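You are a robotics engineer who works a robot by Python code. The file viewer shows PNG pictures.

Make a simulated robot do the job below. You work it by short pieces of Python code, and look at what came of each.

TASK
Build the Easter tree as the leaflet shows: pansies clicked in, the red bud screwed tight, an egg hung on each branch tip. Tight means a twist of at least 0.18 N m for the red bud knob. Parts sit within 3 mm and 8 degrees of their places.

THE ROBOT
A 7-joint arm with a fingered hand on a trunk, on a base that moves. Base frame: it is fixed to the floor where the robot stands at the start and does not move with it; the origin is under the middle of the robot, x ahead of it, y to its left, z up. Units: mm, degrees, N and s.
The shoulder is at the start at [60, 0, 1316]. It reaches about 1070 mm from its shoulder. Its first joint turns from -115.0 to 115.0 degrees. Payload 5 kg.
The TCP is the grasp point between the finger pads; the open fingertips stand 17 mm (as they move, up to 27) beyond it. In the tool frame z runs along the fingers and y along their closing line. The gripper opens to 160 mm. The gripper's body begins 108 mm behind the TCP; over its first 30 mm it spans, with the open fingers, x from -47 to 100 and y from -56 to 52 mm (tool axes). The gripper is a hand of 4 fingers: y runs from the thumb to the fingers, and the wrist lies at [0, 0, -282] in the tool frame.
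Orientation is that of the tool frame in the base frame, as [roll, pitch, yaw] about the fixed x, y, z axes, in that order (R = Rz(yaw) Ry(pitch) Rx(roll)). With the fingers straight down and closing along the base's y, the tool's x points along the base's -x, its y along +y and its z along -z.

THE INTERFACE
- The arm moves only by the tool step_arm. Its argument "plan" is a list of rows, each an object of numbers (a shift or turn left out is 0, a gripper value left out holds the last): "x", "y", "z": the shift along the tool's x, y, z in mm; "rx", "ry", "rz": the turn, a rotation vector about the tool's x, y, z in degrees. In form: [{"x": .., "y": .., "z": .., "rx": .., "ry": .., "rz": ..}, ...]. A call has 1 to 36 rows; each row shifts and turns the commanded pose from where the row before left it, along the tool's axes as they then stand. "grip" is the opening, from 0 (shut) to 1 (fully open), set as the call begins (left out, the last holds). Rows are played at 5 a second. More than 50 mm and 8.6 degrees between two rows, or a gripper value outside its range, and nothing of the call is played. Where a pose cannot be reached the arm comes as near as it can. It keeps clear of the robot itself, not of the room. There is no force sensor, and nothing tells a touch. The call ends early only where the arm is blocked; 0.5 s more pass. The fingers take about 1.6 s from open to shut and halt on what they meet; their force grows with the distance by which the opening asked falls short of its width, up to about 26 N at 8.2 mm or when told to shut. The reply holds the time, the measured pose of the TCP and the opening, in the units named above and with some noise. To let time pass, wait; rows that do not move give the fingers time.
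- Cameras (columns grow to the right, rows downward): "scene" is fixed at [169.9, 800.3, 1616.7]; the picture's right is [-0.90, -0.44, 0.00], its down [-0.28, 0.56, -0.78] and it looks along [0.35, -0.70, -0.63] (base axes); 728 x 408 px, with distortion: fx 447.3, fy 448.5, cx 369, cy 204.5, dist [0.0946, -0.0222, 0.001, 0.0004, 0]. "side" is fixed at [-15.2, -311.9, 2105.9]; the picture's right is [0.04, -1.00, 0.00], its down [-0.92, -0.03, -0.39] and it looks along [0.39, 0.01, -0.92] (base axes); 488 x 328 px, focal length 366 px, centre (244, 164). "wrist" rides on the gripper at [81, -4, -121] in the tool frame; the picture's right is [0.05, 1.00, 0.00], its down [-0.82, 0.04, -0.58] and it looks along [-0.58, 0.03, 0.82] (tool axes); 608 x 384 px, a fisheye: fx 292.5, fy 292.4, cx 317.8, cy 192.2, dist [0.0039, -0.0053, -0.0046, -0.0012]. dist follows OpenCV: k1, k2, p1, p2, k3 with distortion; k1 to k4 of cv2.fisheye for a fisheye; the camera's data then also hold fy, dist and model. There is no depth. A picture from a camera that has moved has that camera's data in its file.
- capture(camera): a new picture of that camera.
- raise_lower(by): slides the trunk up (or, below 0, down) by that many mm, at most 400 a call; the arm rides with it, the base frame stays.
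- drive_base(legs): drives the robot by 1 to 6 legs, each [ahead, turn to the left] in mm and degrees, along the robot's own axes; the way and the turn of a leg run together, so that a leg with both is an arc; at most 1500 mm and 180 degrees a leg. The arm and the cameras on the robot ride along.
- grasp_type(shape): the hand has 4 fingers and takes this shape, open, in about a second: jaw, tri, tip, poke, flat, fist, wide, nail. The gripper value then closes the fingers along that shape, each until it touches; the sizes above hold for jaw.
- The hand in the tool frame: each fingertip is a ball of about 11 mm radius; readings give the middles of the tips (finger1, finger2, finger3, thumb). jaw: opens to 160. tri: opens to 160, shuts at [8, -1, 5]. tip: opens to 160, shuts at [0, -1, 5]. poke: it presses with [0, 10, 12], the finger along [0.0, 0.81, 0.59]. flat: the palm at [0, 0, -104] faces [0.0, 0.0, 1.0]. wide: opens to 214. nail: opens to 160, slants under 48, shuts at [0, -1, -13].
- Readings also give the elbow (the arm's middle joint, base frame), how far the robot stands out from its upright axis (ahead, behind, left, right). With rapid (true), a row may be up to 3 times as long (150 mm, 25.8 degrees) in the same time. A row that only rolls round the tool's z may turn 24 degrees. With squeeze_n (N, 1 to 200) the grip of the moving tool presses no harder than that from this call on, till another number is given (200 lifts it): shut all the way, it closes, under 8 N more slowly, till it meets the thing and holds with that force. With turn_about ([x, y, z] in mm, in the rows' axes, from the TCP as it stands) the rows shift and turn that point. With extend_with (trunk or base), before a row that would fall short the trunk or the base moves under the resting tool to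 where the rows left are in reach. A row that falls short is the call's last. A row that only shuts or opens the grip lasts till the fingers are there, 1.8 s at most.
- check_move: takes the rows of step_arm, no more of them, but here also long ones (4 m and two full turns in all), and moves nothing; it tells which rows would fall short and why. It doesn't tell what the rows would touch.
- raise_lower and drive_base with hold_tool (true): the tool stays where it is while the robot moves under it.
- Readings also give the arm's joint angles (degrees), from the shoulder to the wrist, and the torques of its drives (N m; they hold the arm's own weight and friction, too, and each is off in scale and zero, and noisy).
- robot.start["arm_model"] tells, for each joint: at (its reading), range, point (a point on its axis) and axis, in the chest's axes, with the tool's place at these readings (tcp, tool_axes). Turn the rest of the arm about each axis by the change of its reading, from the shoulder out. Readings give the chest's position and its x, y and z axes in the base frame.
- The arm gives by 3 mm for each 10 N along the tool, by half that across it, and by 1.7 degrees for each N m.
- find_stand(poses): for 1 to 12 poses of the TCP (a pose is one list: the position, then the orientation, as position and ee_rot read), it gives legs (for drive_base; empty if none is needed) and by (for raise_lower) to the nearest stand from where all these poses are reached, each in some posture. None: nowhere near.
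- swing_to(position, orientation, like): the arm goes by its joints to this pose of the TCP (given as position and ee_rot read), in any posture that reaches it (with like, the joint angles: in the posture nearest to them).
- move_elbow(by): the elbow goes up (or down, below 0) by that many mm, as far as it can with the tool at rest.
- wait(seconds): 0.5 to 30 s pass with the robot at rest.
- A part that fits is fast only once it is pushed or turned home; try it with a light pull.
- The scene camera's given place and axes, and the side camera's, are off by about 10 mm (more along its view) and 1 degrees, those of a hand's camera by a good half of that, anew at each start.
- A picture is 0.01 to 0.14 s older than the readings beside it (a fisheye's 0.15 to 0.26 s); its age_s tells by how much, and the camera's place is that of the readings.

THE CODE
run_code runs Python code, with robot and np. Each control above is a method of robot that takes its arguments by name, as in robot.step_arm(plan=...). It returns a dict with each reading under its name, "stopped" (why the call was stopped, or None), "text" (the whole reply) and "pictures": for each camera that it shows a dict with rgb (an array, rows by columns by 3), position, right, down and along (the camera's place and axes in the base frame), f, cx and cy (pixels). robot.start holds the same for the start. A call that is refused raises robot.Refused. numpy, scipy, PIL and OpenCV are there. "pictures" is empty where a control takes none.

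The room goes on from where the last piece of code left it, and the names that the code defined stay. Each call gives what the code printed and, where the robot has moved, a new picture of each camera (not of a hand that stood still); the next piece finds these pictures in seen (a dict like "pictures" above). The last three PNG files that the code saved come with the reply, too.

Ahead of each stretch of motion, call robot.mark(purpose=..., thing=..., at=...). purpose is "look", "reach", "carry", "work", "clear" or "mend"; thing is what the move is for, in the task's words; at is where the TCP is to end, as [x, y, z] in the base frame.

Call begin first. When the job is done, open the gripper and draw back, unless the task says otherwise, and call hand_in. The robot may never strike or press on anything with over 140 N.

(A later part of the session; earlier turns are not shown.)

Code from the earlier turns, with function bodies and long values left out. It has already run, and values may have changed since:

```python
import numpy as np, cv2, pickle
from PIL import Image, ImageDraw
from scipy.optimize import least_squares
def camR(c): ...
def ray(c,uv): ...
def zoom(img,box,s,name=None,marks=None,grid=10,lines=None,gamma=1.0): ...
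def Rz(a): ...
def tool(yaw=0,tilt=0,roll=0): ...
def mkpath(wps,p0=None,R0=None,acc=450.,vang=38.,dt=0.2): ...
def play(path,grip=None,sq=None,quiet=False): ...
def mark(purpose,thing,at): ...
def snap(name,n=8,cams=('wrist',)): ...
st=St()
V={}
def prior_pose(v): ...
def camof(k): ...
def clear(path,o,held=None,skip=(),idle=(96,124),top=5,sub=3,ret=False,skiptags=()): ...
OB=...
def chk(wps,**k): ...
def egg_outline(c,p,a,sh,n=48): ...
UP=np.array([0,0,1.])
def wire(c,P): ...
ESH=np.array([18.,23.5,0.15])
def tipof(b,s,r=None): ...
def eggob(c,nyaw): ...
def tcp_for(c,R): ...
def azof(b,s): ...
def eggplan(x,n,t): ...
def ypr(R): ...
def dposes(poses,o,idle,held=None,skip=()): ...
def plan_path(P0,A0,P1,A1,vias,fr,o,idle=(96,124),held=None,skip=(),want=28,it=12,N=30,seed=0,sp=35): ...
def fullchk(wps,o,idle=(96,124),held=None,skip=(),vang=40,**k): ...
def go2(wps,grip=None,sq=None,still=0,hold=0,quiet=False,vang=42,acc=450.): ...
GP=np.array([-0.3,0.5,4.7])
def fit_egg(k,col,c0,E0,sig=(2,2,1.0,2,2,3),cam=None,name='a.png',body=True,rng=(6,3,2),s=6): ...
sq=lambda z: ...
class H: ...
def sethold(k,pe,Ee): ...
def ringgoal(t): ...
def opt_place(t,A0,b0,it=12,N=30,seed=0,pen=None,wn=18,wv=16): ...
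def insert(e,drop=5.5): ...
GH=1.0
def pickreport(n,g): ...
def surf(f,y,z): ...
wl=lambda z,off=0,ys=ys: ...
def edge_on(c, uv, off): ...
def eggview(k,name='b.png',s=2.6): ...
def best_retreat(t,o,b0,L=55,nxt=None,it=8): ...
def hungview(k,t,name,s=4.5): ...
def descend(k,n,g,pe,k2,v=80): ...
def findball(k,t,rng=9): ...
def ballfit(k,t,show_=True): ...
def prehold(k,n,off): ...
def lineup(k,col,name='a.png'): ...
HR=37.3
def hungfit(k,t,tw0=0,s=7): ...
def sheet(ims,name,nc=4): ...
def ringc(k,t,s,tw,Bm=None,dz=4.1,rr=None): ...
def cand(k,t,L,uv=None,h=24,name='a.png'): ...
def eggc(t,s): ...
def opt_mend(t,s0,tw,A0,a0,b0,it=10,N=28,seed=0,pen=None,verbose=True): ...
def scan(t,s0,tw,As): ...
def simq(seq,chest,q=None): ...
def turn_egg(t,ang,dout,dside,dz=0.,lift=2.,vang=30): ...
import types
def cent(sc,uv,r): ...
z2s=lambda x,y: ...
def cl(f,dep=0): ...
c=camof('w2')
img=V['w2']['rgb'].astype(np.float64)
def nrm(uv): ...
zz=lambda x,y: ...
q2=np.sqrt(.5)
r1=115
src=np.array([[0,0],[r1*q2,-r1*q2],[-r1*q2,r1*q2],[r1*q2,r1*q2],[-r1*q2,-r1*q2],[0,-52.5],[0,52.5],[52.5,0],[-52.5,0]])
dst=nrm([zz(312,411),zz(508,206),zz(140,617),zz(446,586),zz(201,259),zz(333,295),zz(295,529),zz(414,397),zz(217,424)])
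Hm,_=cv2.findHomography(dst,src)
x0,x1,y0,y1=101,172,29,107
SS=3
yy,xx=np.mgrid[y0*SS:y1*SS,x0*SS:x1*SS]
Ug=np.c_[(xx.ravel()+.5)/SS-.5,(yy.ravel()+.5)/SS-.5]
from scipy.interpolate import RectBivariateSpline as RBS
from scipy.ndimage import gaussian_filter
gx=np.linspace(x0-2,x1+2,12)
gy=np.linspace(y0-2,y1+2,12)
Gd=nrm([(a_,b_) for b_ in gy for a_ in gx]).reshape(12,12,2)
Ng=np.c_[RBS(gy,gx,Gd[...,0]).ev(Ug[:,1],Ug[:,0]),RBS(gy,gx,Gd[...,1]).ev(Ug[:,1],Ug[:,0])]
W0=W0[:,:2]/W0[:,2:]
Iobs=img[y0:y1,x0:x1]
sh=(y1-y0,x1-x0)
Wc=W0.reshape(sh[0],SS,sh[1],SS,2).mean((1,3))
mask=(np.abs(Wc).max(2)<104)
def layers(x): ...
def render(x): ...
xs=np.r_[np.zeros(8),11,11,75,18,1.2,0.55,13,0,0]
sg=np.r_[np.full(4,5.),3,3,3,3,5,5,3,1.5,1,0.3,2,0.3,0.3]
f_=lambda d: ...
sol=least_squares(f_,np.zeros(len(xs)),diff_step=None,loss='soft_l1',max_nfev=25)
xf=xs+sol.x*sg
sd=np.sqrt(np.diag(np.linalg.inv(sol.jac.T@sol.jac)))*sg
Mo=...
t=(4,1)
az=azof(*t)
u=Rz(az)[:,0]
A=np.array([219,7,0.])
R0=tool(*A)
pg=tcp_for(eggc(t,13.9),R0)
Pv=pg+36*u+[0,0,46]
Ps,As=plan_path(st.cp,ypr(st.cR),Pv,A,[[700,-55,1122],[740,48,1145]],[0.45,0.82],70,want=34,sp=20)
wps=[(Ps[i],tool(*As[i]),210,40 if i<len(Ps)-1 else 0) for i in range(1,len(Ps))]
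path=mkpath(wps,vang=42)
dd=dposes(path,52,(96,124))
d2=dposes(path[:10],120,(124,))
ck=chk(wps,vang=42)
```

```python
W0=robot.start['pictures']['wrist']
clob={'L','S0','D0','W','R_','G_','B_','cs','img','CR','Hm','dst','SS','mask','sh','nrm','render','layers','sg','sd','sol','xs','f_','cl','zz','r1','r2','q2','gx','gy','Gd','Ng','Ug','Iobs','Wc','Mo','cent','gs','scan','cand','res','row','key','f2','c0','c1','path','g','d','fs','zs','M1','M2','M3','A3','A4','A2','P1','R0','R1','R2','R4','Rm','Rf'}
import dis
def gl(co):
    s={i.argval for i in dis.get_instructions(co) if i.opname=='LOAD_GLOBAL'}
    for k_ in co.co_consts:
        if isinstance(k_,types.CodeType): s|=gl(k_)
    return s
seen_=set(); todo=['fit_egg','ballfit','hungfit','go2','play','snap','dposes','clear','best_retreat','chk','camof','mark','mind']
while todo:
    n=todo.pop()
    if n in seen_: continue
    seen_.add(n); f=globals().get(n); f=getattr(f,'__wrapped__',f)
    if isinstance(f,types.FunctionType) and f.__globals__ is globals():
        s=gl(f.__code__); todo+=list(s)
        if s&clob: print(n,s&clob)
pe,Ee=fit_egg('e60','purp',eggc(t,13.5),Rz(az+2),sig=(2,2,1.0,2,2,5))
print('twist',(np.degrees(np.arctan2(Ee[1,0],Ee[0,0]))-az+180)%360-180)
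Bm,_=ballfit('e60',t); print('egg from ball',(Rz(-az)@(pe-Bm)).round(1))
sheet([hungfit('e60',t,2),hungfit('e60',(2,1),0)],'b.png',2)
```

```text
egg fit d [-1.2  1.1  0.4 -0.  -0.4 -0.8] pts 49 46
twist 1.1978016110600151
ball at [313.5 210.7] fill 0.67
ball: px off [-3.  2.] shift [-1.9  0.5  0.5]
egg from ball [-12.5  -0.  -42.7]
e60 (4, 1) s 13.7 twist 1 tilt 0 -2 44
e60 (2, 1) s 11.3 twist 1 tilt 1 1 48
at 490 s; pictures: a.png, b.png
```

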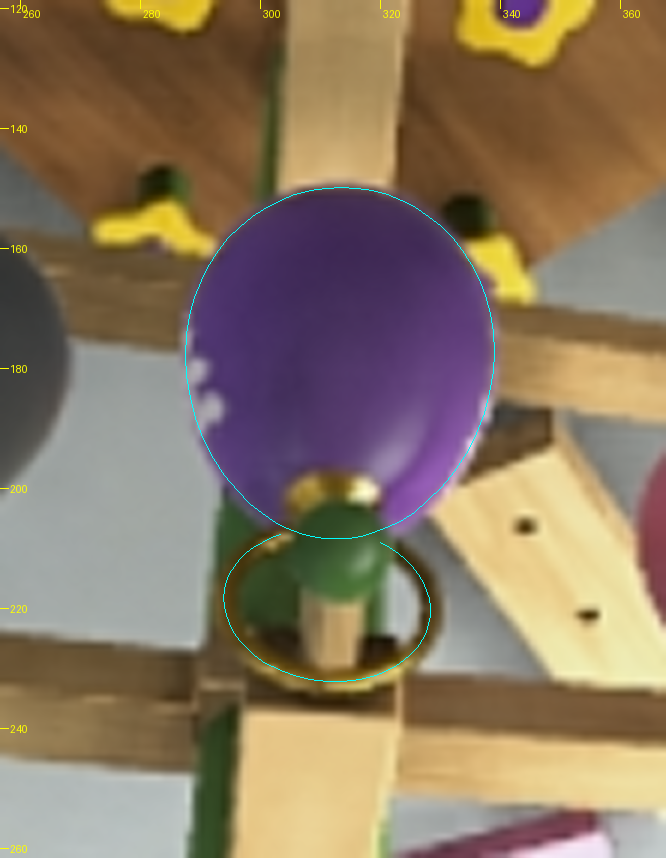

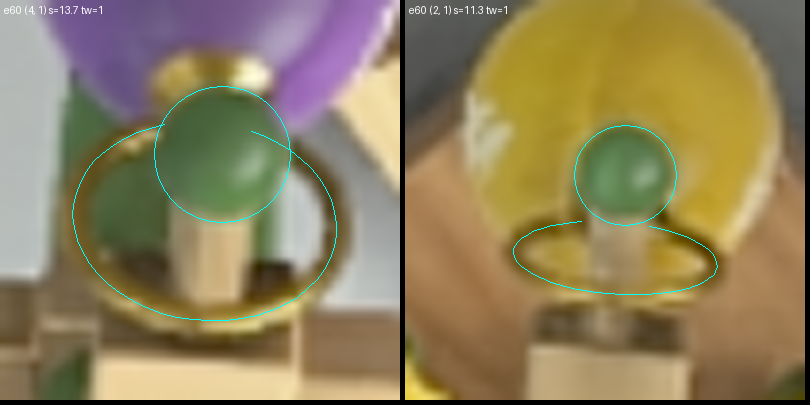

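```python
p0=tcp_for(pe,R0)+[0,0,0.5]
a=st.cp-p0; a/=np.linalg.norm(a)
OB['hung4+1']=eggob(pe,az)
wps=[(p0+14*a,R0,110,8),(p0,R0,50,0)]
path=mkpath(wps,vang=42); clear(path,52,top=4,sub=2); ck=chk(wps,vang=42); print(ck)
if ck=='ok':
    mark('mend','purple egg hanging too far in on its peg',p0)
    go2(wps,hold=2)
    snap('e61')
    pe2,Ee2=fit_egg('e61','purp',pe,Ee,sig=(1.5,1.5,1.0,2,2,5))
    pa,Ra=prior_pose(V['e61']); print('egg in tool',(Ra.T@(pe2-pa)).round(1),'want',(GP-Ra.T@[0,0,GH]).round(1))
    print('twist',(np.degrees(np.arctan2(Ee2[1,0],Ee2[0,0]))-az+180)%360-180)
    Bm,_=ballfit('e61',t); print('egg from ball',(Rz(-az)@(pe2-Bm)).round(1))
    sheet([hungfit('e61',t,1)],'b.png',1)
```

```text
clear [(7.3, 'hung4+1', 'ftip', np.float64(1.0)), (23.8, 'br4', 'ttip', np.float64(0.3)), (32.3, 'hung3-1', 'idle-30', np.float64(1.0)), (34.0, 'br3', 'idle-30', np.float64(1.0))]
ok
t 491.7 stopped None pos [718.1, 61.5, 1037.5] cmd [ 719.3   59.6 1037.3] dp [-1.2  1.9  0.2] drot [ 0.14 -0.02 -0.21]
  open 52.5 tip tips [[30.2, 124.8, -15.1], [0.1, 36.4, 5.5], [-29.9, 124.8, -14.8], [0.2, -39.1, 3.3]]
  q [3.0, 38.8, 15.1, 84.6, -35.4, 76.0, 46.1] tau [1.43, -41.31, 5.15, -9.03, -0.19, 0.26, 0.08] elbow [400.4, -1.4, 1492.7] chest [69.0, 0.2, 1214.8]
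egg fit d [-0.  -0.4 -0.2  0.3  0.   1.3] pts 45 45
egg in tool [0.4 1.1 6.8] want [-0.2  0.5  5.7]
twist 2.4803466130551612
ball at [327.8 226.8] fill 0.83
ball: px off [-4.   3.5] shift [-1.9  0.2  0.6]
egg from ball [-12.6  -0.1 -43. ]
e61 (4, 1) s 14.4 twist 4 tilt -1 -3 41
at 492 s; pictures: scene, wrist, side, a.png, b.png
```

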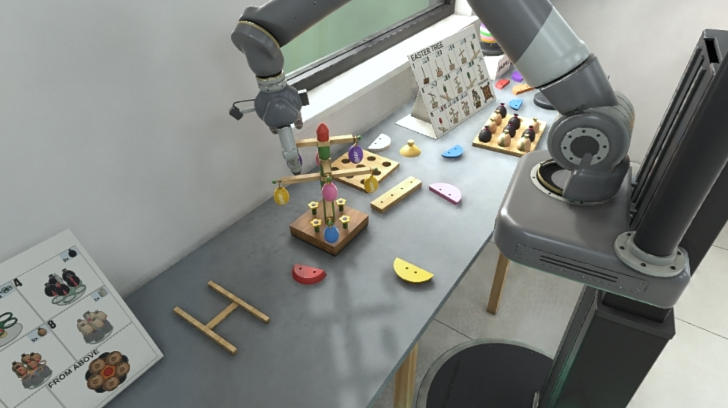

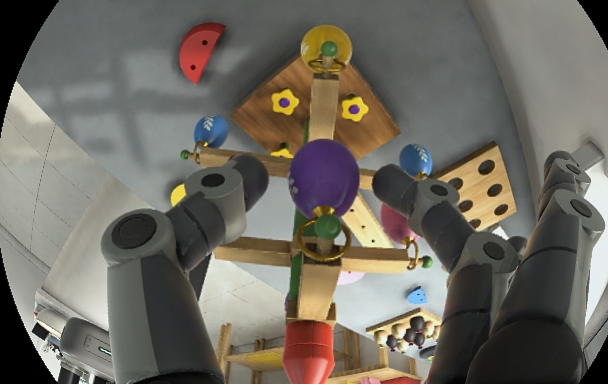

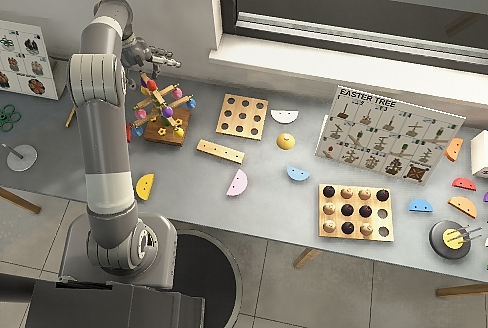

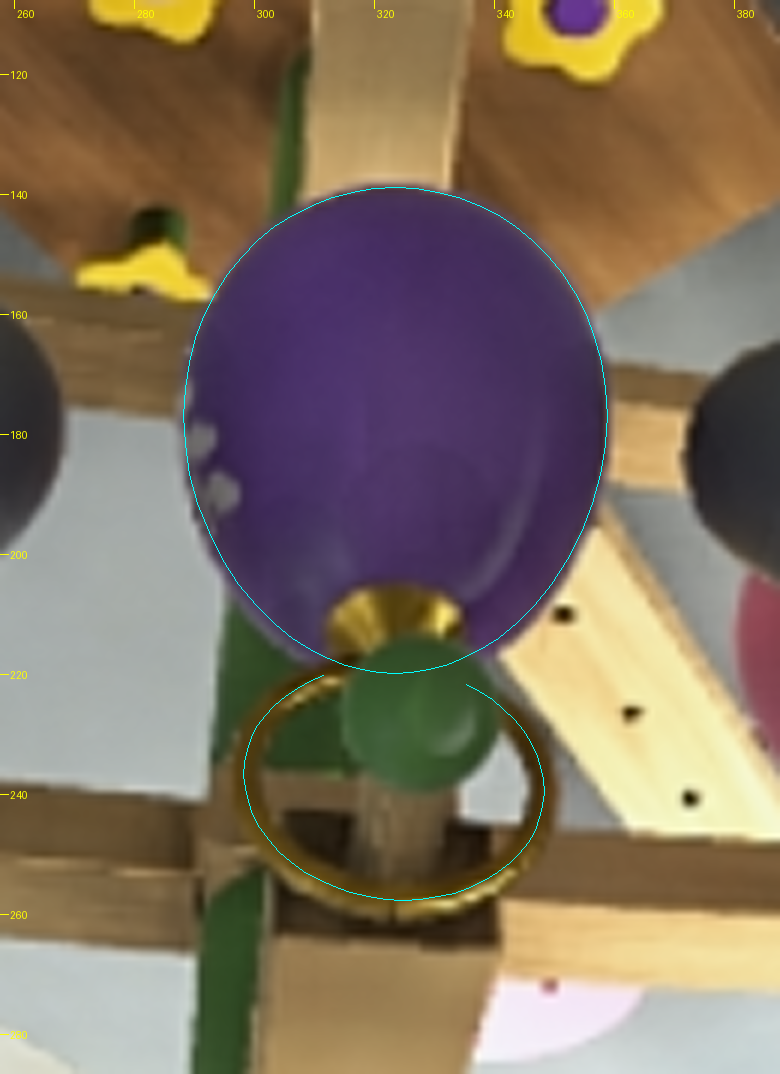

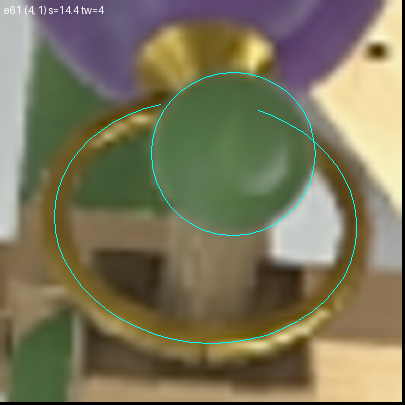

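```python
pA=st.p.copy()
c0_=st.cp.copy(); Rq=st.cR.copy(); g=c0_+Rq@GP; Rn=Rz(-2)@Rq
P_=lambda d,R:(g+d-R@GP,R)
path=[(c0_,Rq)]*6+[P_(2.5*UP,Rq),P_(2.5*UP+1.5*u,Rz(-1)@Rq),P_(2.5*UP+2.8*u,Rn),P_(2.8*u,Rn),P_(2.8*u,Rn),P_(2.8*u,Rn)]
play(path,0,8)
print('hand moved (out, side, up)',(Rz(-az)@(st.p-pA)).round(1))
snap('e62')
pe4,Ee4=fit_egg('e62','purp',pe2+2.8*u,Rz(-2)@Ee2,sig=(1.5,1.5,1.0,3,3,6))
print('twist',(np.degrees(np.arctan2(Ee4[1,0],Ee4[0,0]))-az+180)%360-180, 'axis',Ee4[:,2].round(3))
Bm,_=ballfit('e62',t); print('egg from ball',(Rz(-az)@(pe4-Bm)).round(1),'ring',(Rz(-az)@(pe4+HR*Ee4[:,2]-Bm)).round(1))
sheet([hungfit('e62',t,0)],'b.png',1)
```

```text
t 495.1 stopped None pos [722.0, 61.0, 1038.2] cmd [ 721.6   61.2 1037.3] dp [ 0.4 -0.2  0.9] drot [0.1  0.2  0.08]
  open 31.5 tip tips [[29.8, 94.5, 4.0], [-0.6, 25.0, 5.9], [-30.4, 95.9, 5.4], [-0.1, -28.8, 3.6]]
  q [2.6, 39.3, 14.7, 83.8, -35.1, 76.5, 47.6] tau [1.74, -41.74, 4.99, -8.2, -0.07, 0.2, 0.09] elbow [403.7, 0.1, 1491.4] chest [69.0, 0.1, 1214.8]
hand moved (out, side, up) [ 2.9 -2.7  0.7]
egg fit d [-0.7  1.1 -0.1  1.4  0.8  0. ] pts 46 39
twist 0.4739584065665099 axis [ 0.006 -0.03   1.   ]
ball at [324.2 232.1] fill 0.81
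ball: px off [-3.5  3. ] shift [-1.7  0.3  0.6]
egg from ball [-10.    1.3 -43. ] ring [-10.5   0.3  -5.7]
e62 (4, 1) s 11.3 twist 1 tilt 1 -1 39
at 495 s; pictures: scene, wrist, side, a.png, b.png
```

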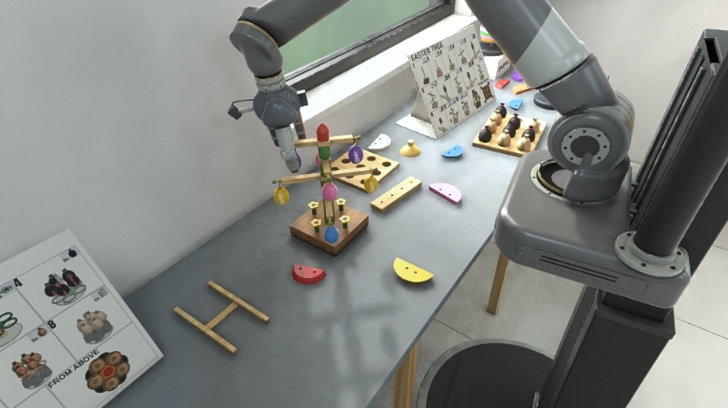

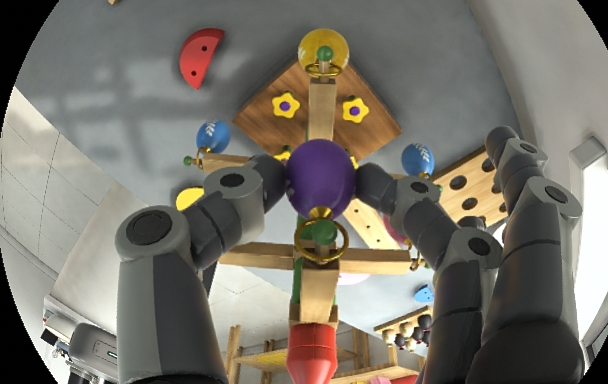

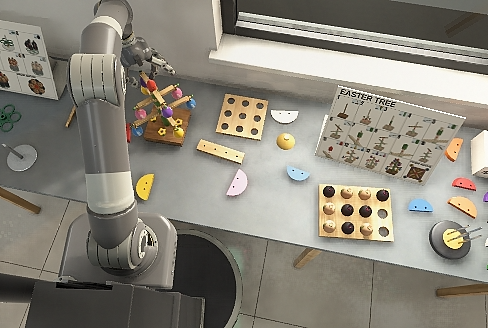

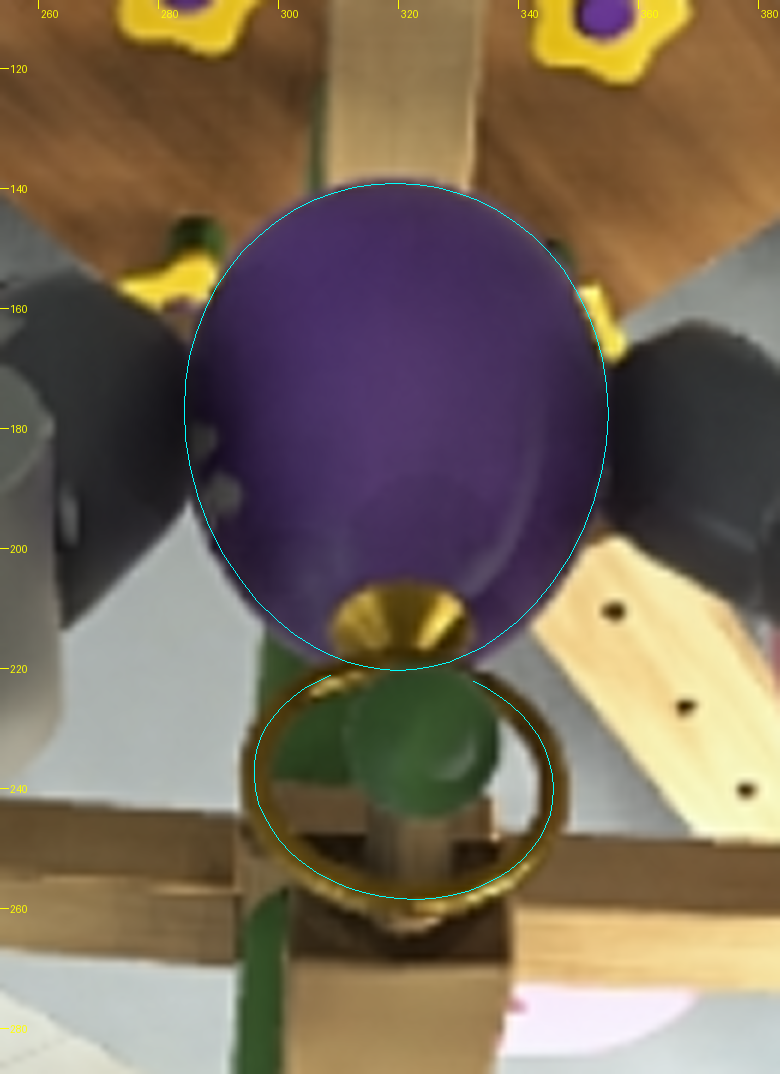

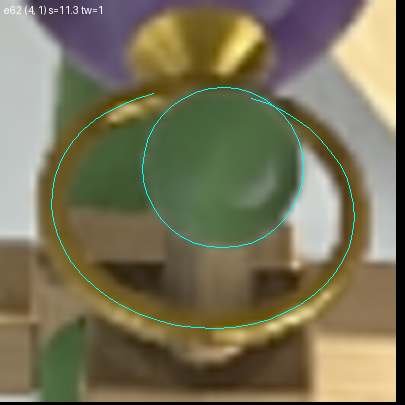

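```python
mark('clear','purple egg',st.cp)
play([(st.cp,st.cR)]*4,52/160,None)
snap('e63')
pe5,Ee5=fit_egg('e63','purp',pe4,Ee4,sig=(1.5,1.5,1.0,3,3,6))
print('twist',(np.degrees(np.arctan2(Ee5[1,0],Ee5[0,0]))-az+180)%360-180, 'axis',Ee5[:,2].round(3))
Bm,_=ballfit('e63',t); print('egg from ball',(Rz(-az)@(pe5-Bm)).round(1))
sheet([hungfit('e63',t,0)],'b.png',1)
OB['hung4+1']=eggob(pe5,az)
b=best_retreat(t,52,np.array([0.55,0.45,0.7]),nxt=np.array([0.1,0.7,0.7]))
P1=st.cp+70*b; Pf=np.array([745,175,1150.]); Rf=st.cR.copy()
w1=[(P1,st.cR,140,0)]; print(dposes(mkpath(w1,vang=42),52,(96,124)).round(0),P1)
path2=mkpath([(Pf,Rf,180,0)],p0=P1,R0=st.cR,vang=42); print(dposes(path2,160,(124,)).round(0), dposes(path2,100,(124,)).round(0)); clear(path2,160,idle=(124,))
print(chk(w1+[(Pf,Rf,180,0)],vang=42))
```

```text
t 496.8 stopped None pos [722.0, 61.0, 1037.9] cmd [ 721.6   61.2 1037.3] dp [ 0.4 -0.2  0.6] drot [0.02 0.14 0.09]
  open 51.0 tip tips [[30.0, 121.8, -11.8], [-0.3, 35.5, 6.3], [-30.3, 120.9, -10.3], [-0.9, -38.0, 4.3]]
  q [2.6, 39.3, 14.7, 83.9, -35.1, 76.4, 47.6] tau [1.79, -41.77, 4.95, -8.69, -0.09, 0.21, 0.05] elbow [403.7, 0.1, 1491.4] chest [69.0, 0.2, 1214.8]
egg fit d [ 0.7 -0.9  0.1 -0.9 -0.5  0.6] pts 46 42
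twist 1.1086180292400059 axis [-0.003 -0.013  1.   ]
ball at [324.9 232.6] fill 0.82
ball: px off [-3.  3.] shift [-1.6  0.1  0.6]
egg from ball [-10.    0.3 -42.9]
e63 (4, 1) s 11.3 twist 1 tilt -1 -1 43
retreat [0.64 0.35 0.68] [ 8.6 11.9 17.  24.  33.4] [(25.6, 'br4', 'ttip'), (29.9, 'wall', 'idle30'), (31.4, 'hung3-1', 'idle-30')]
[ 7.  9. 14. 26. 25. 21.] [ 766.43395725   85.99125864 1084.99772425]
[21. 23. 30. 39. 49. 55. 57.] [21. 23. 30. 39. 49. 55. 57.]
clear [(21.3, 'wall', 'idle30', np.float64(0.0)), (71.9, 'br4', 'ftip', np.float64(0.5)), (78.0, 'hung4+1', 'ttip', np.float64(0.0)), (107.4, 'bud', 'idleP-30', np.float64(0.0)), (112.6, 'br2', 'ttip', np.float64(0.0))]
ok
at 497 s; pictures: scene, wrist, side, a.png, b.png
```

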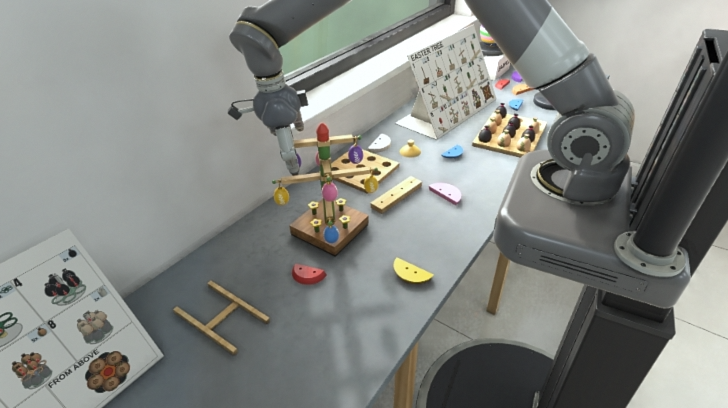

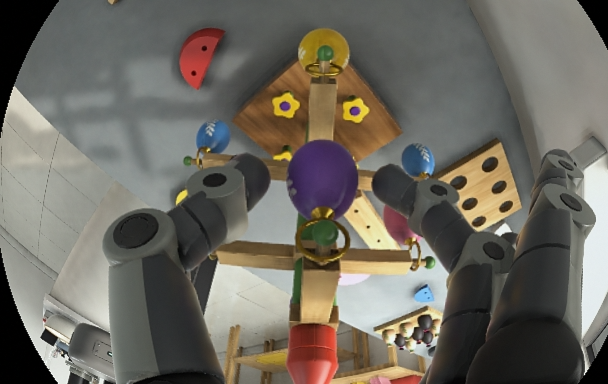

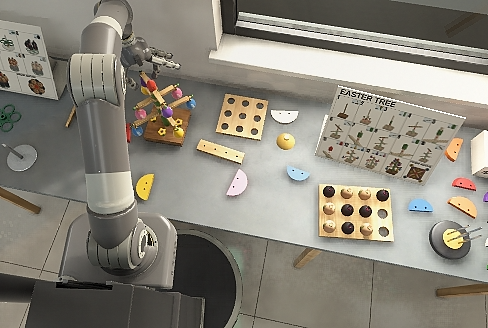

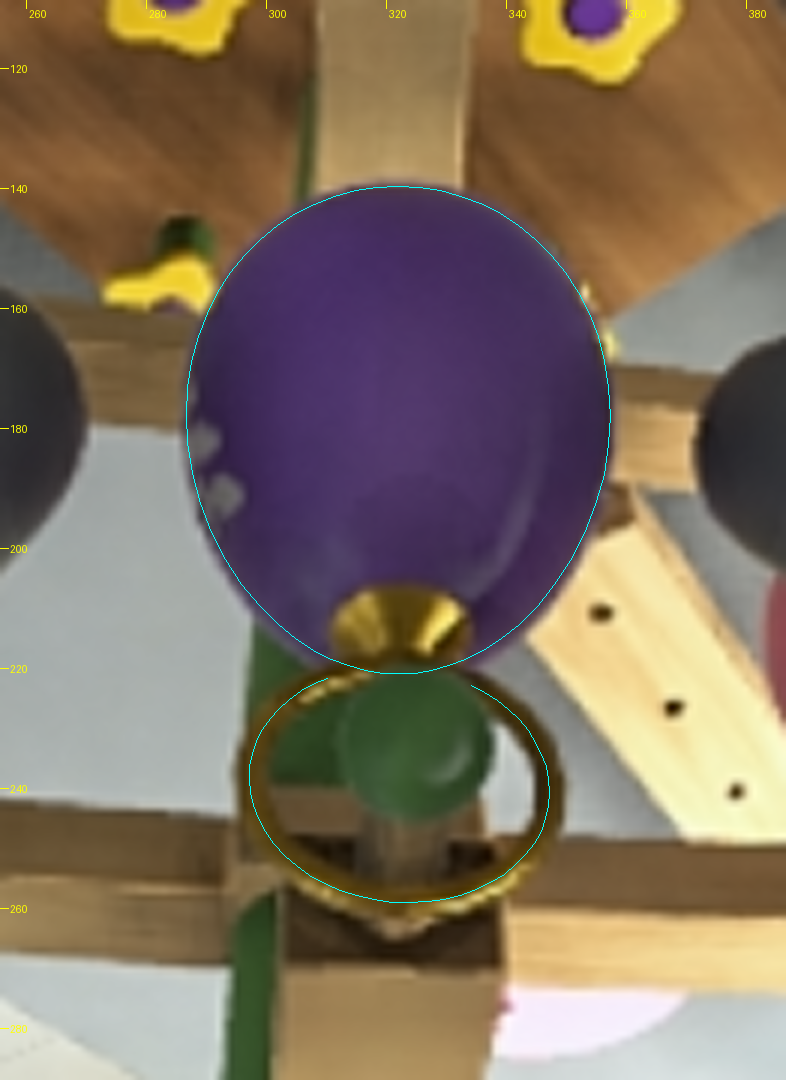

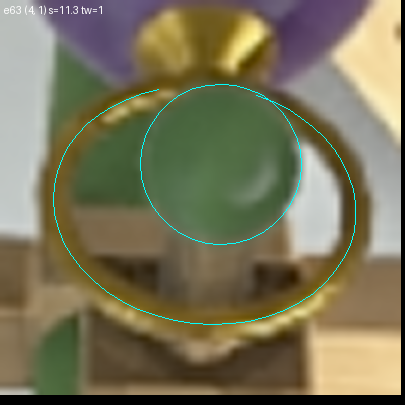

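```python
b=np.array([0.55,0.41,0.73]); b/=np.linalg.norm(b); P1=st.cp+58*b; Pf=np.array([735,185,1155.])
w1=[(P1,st.cR,140,0)]; d1=dposes(mkpath(w1,vang=42),52,(96,124)); d2=dposes(mkpath([(Pf,Rf,180,0)],p0=P1,R0=st.cR,vang=42),160,(124,)); print(d1.round(0),d2.round(0))
ck=chk(w1+[(Pf,Rf,180,0)],vang=42); print(ck)
if ck=='ok' and d2.min()>24:
    mark('clear','purple egg and the tree',Pf)
    go2(w1,quiet=True)
    go2([(Pf,Rf,180,0)],grip=1.0,hold=1)
    snap('fin2',n=16,cams=('wrist','scene','side'))
    c=camof('fin2'); L_=[]
    for t_ in [(1,-1),(1,1),(2,-1),(2,1),(3,-1),(3,1),(4,-1),(4,1)]:
        L_.append(wire(c,egg_outline(c,tipof(*t_),UP,[5.,5.,0.],36)[0])); L_.append(wire(c,egg_outline(c,eggc(t_,11.0),UP,ESH)[0]))
    U_=np.concatenate(L_); lo=np.nanmin(U_,0)-35; hi=np.nanmax(U_,0)+45
    zoom(V['fin2']['rgb'],(lo[0],lo[1],hi[0],min(hi[1],383)),4.5,'a.png',grid=0,lines=L_,gamma=0.85)
    zoom(V['fin2_scene']['rgb'],(260,110,400,265),6,'b.png',grid=0)
    cand('e61',(1,1),[(None,None),(12.4,3),(12.4,12),(12.4,-7)],h=16,name='c.png')
```

```text
[ 7.  8. 18. 26. 29.] [34. 36. 42. 51. 60. 66. 68.]
ok
t 499.6 stopped None pos [736.3, 185.2, 1153.3] cmd [ 735.  185. 1155.] dp [ 1.3  0.2 -1.7] drot [-0. -0. -0.]
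  open 159.7 tip tips [[29.8, 123.4, -12.7], [-0.6, 90.6, 5.4], [-30.3, 120.9, -10.3], [-0.6, -93.2, 4.0]]
  q [-10.1, 39.7, 13.7, 64.9, -41.4, 100.0, 45.5] tau [1.7, -43.5, 4.26, -9.75, -0.08, 0.24, 0.04] elbow [397.9, 59.7, 1484.3] chest [69.1, 0.3, 1214.8]
ball [183.3 154.6] [-1.8  1.2  0.7] dist 293
at 500 s; pictures: scene, wrist, side, a.png, b.png, c.png
```

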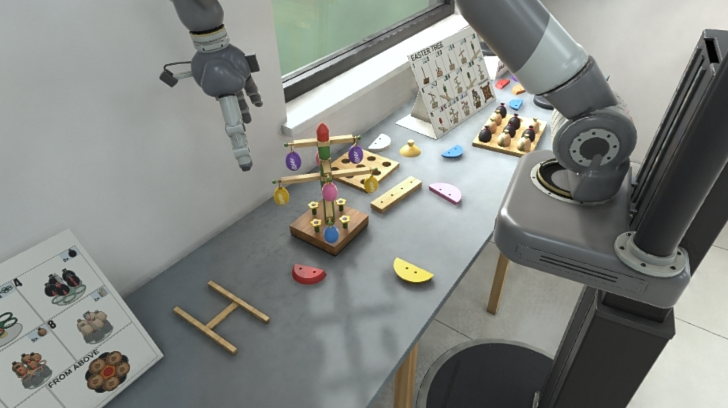

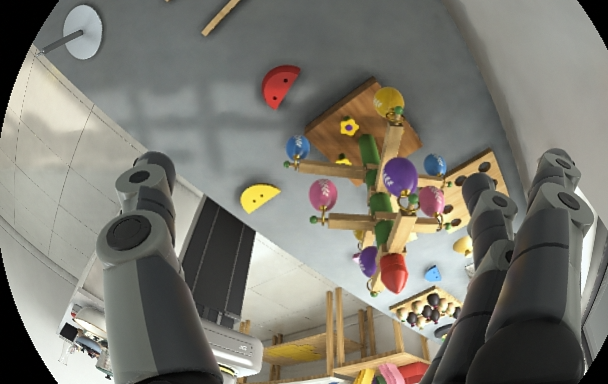

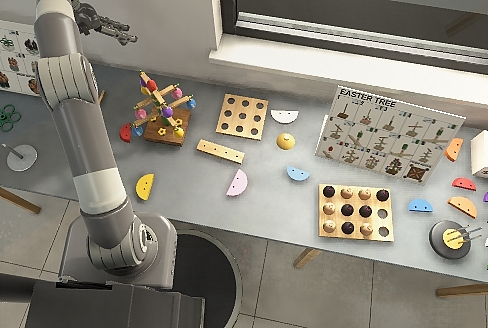

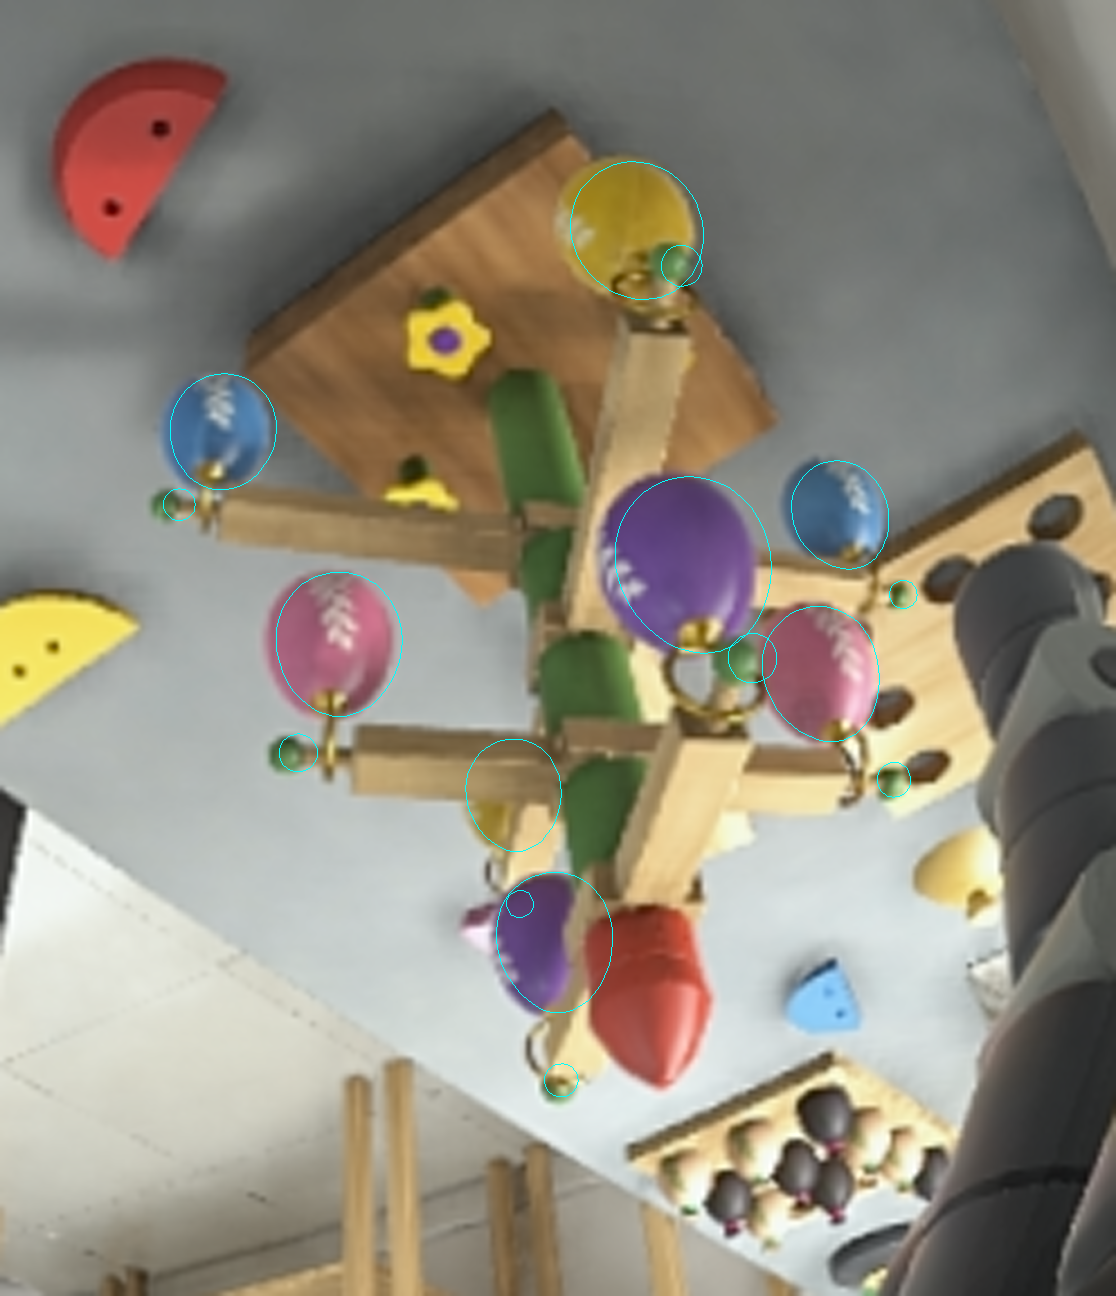

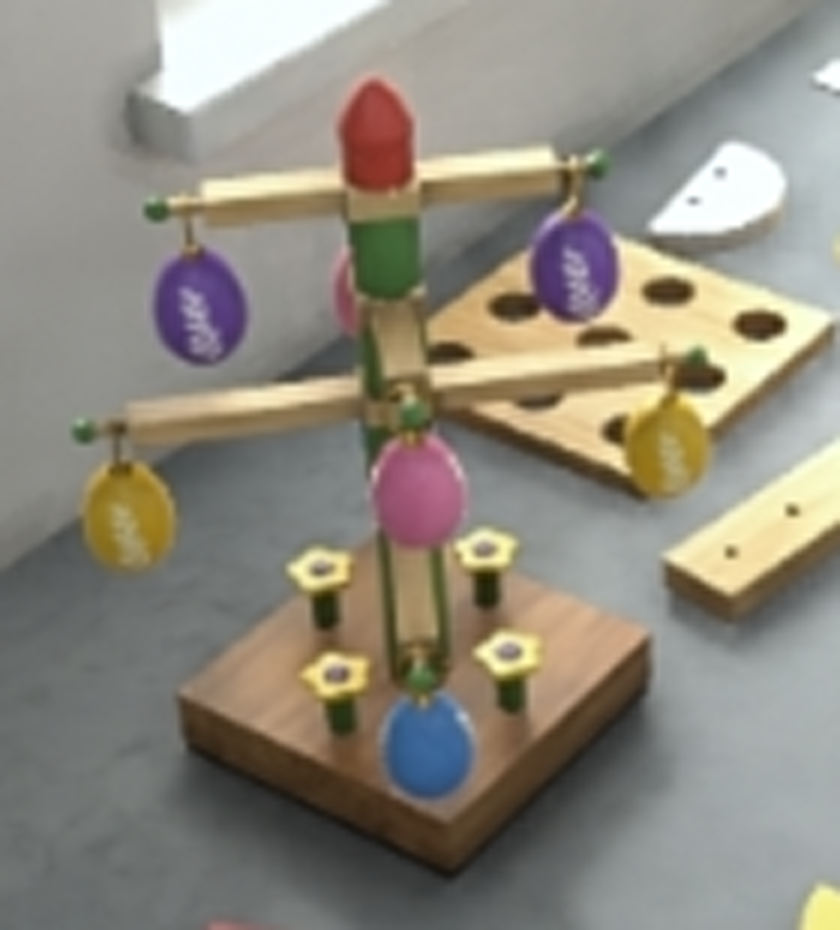

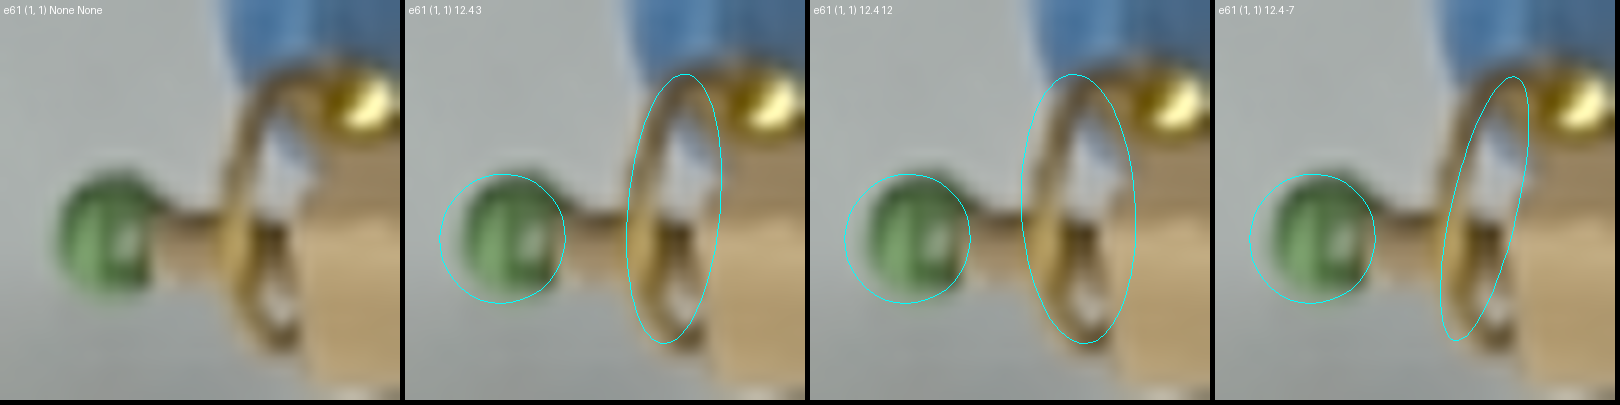

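Request:
hand_in()

```text
Handed in.
```

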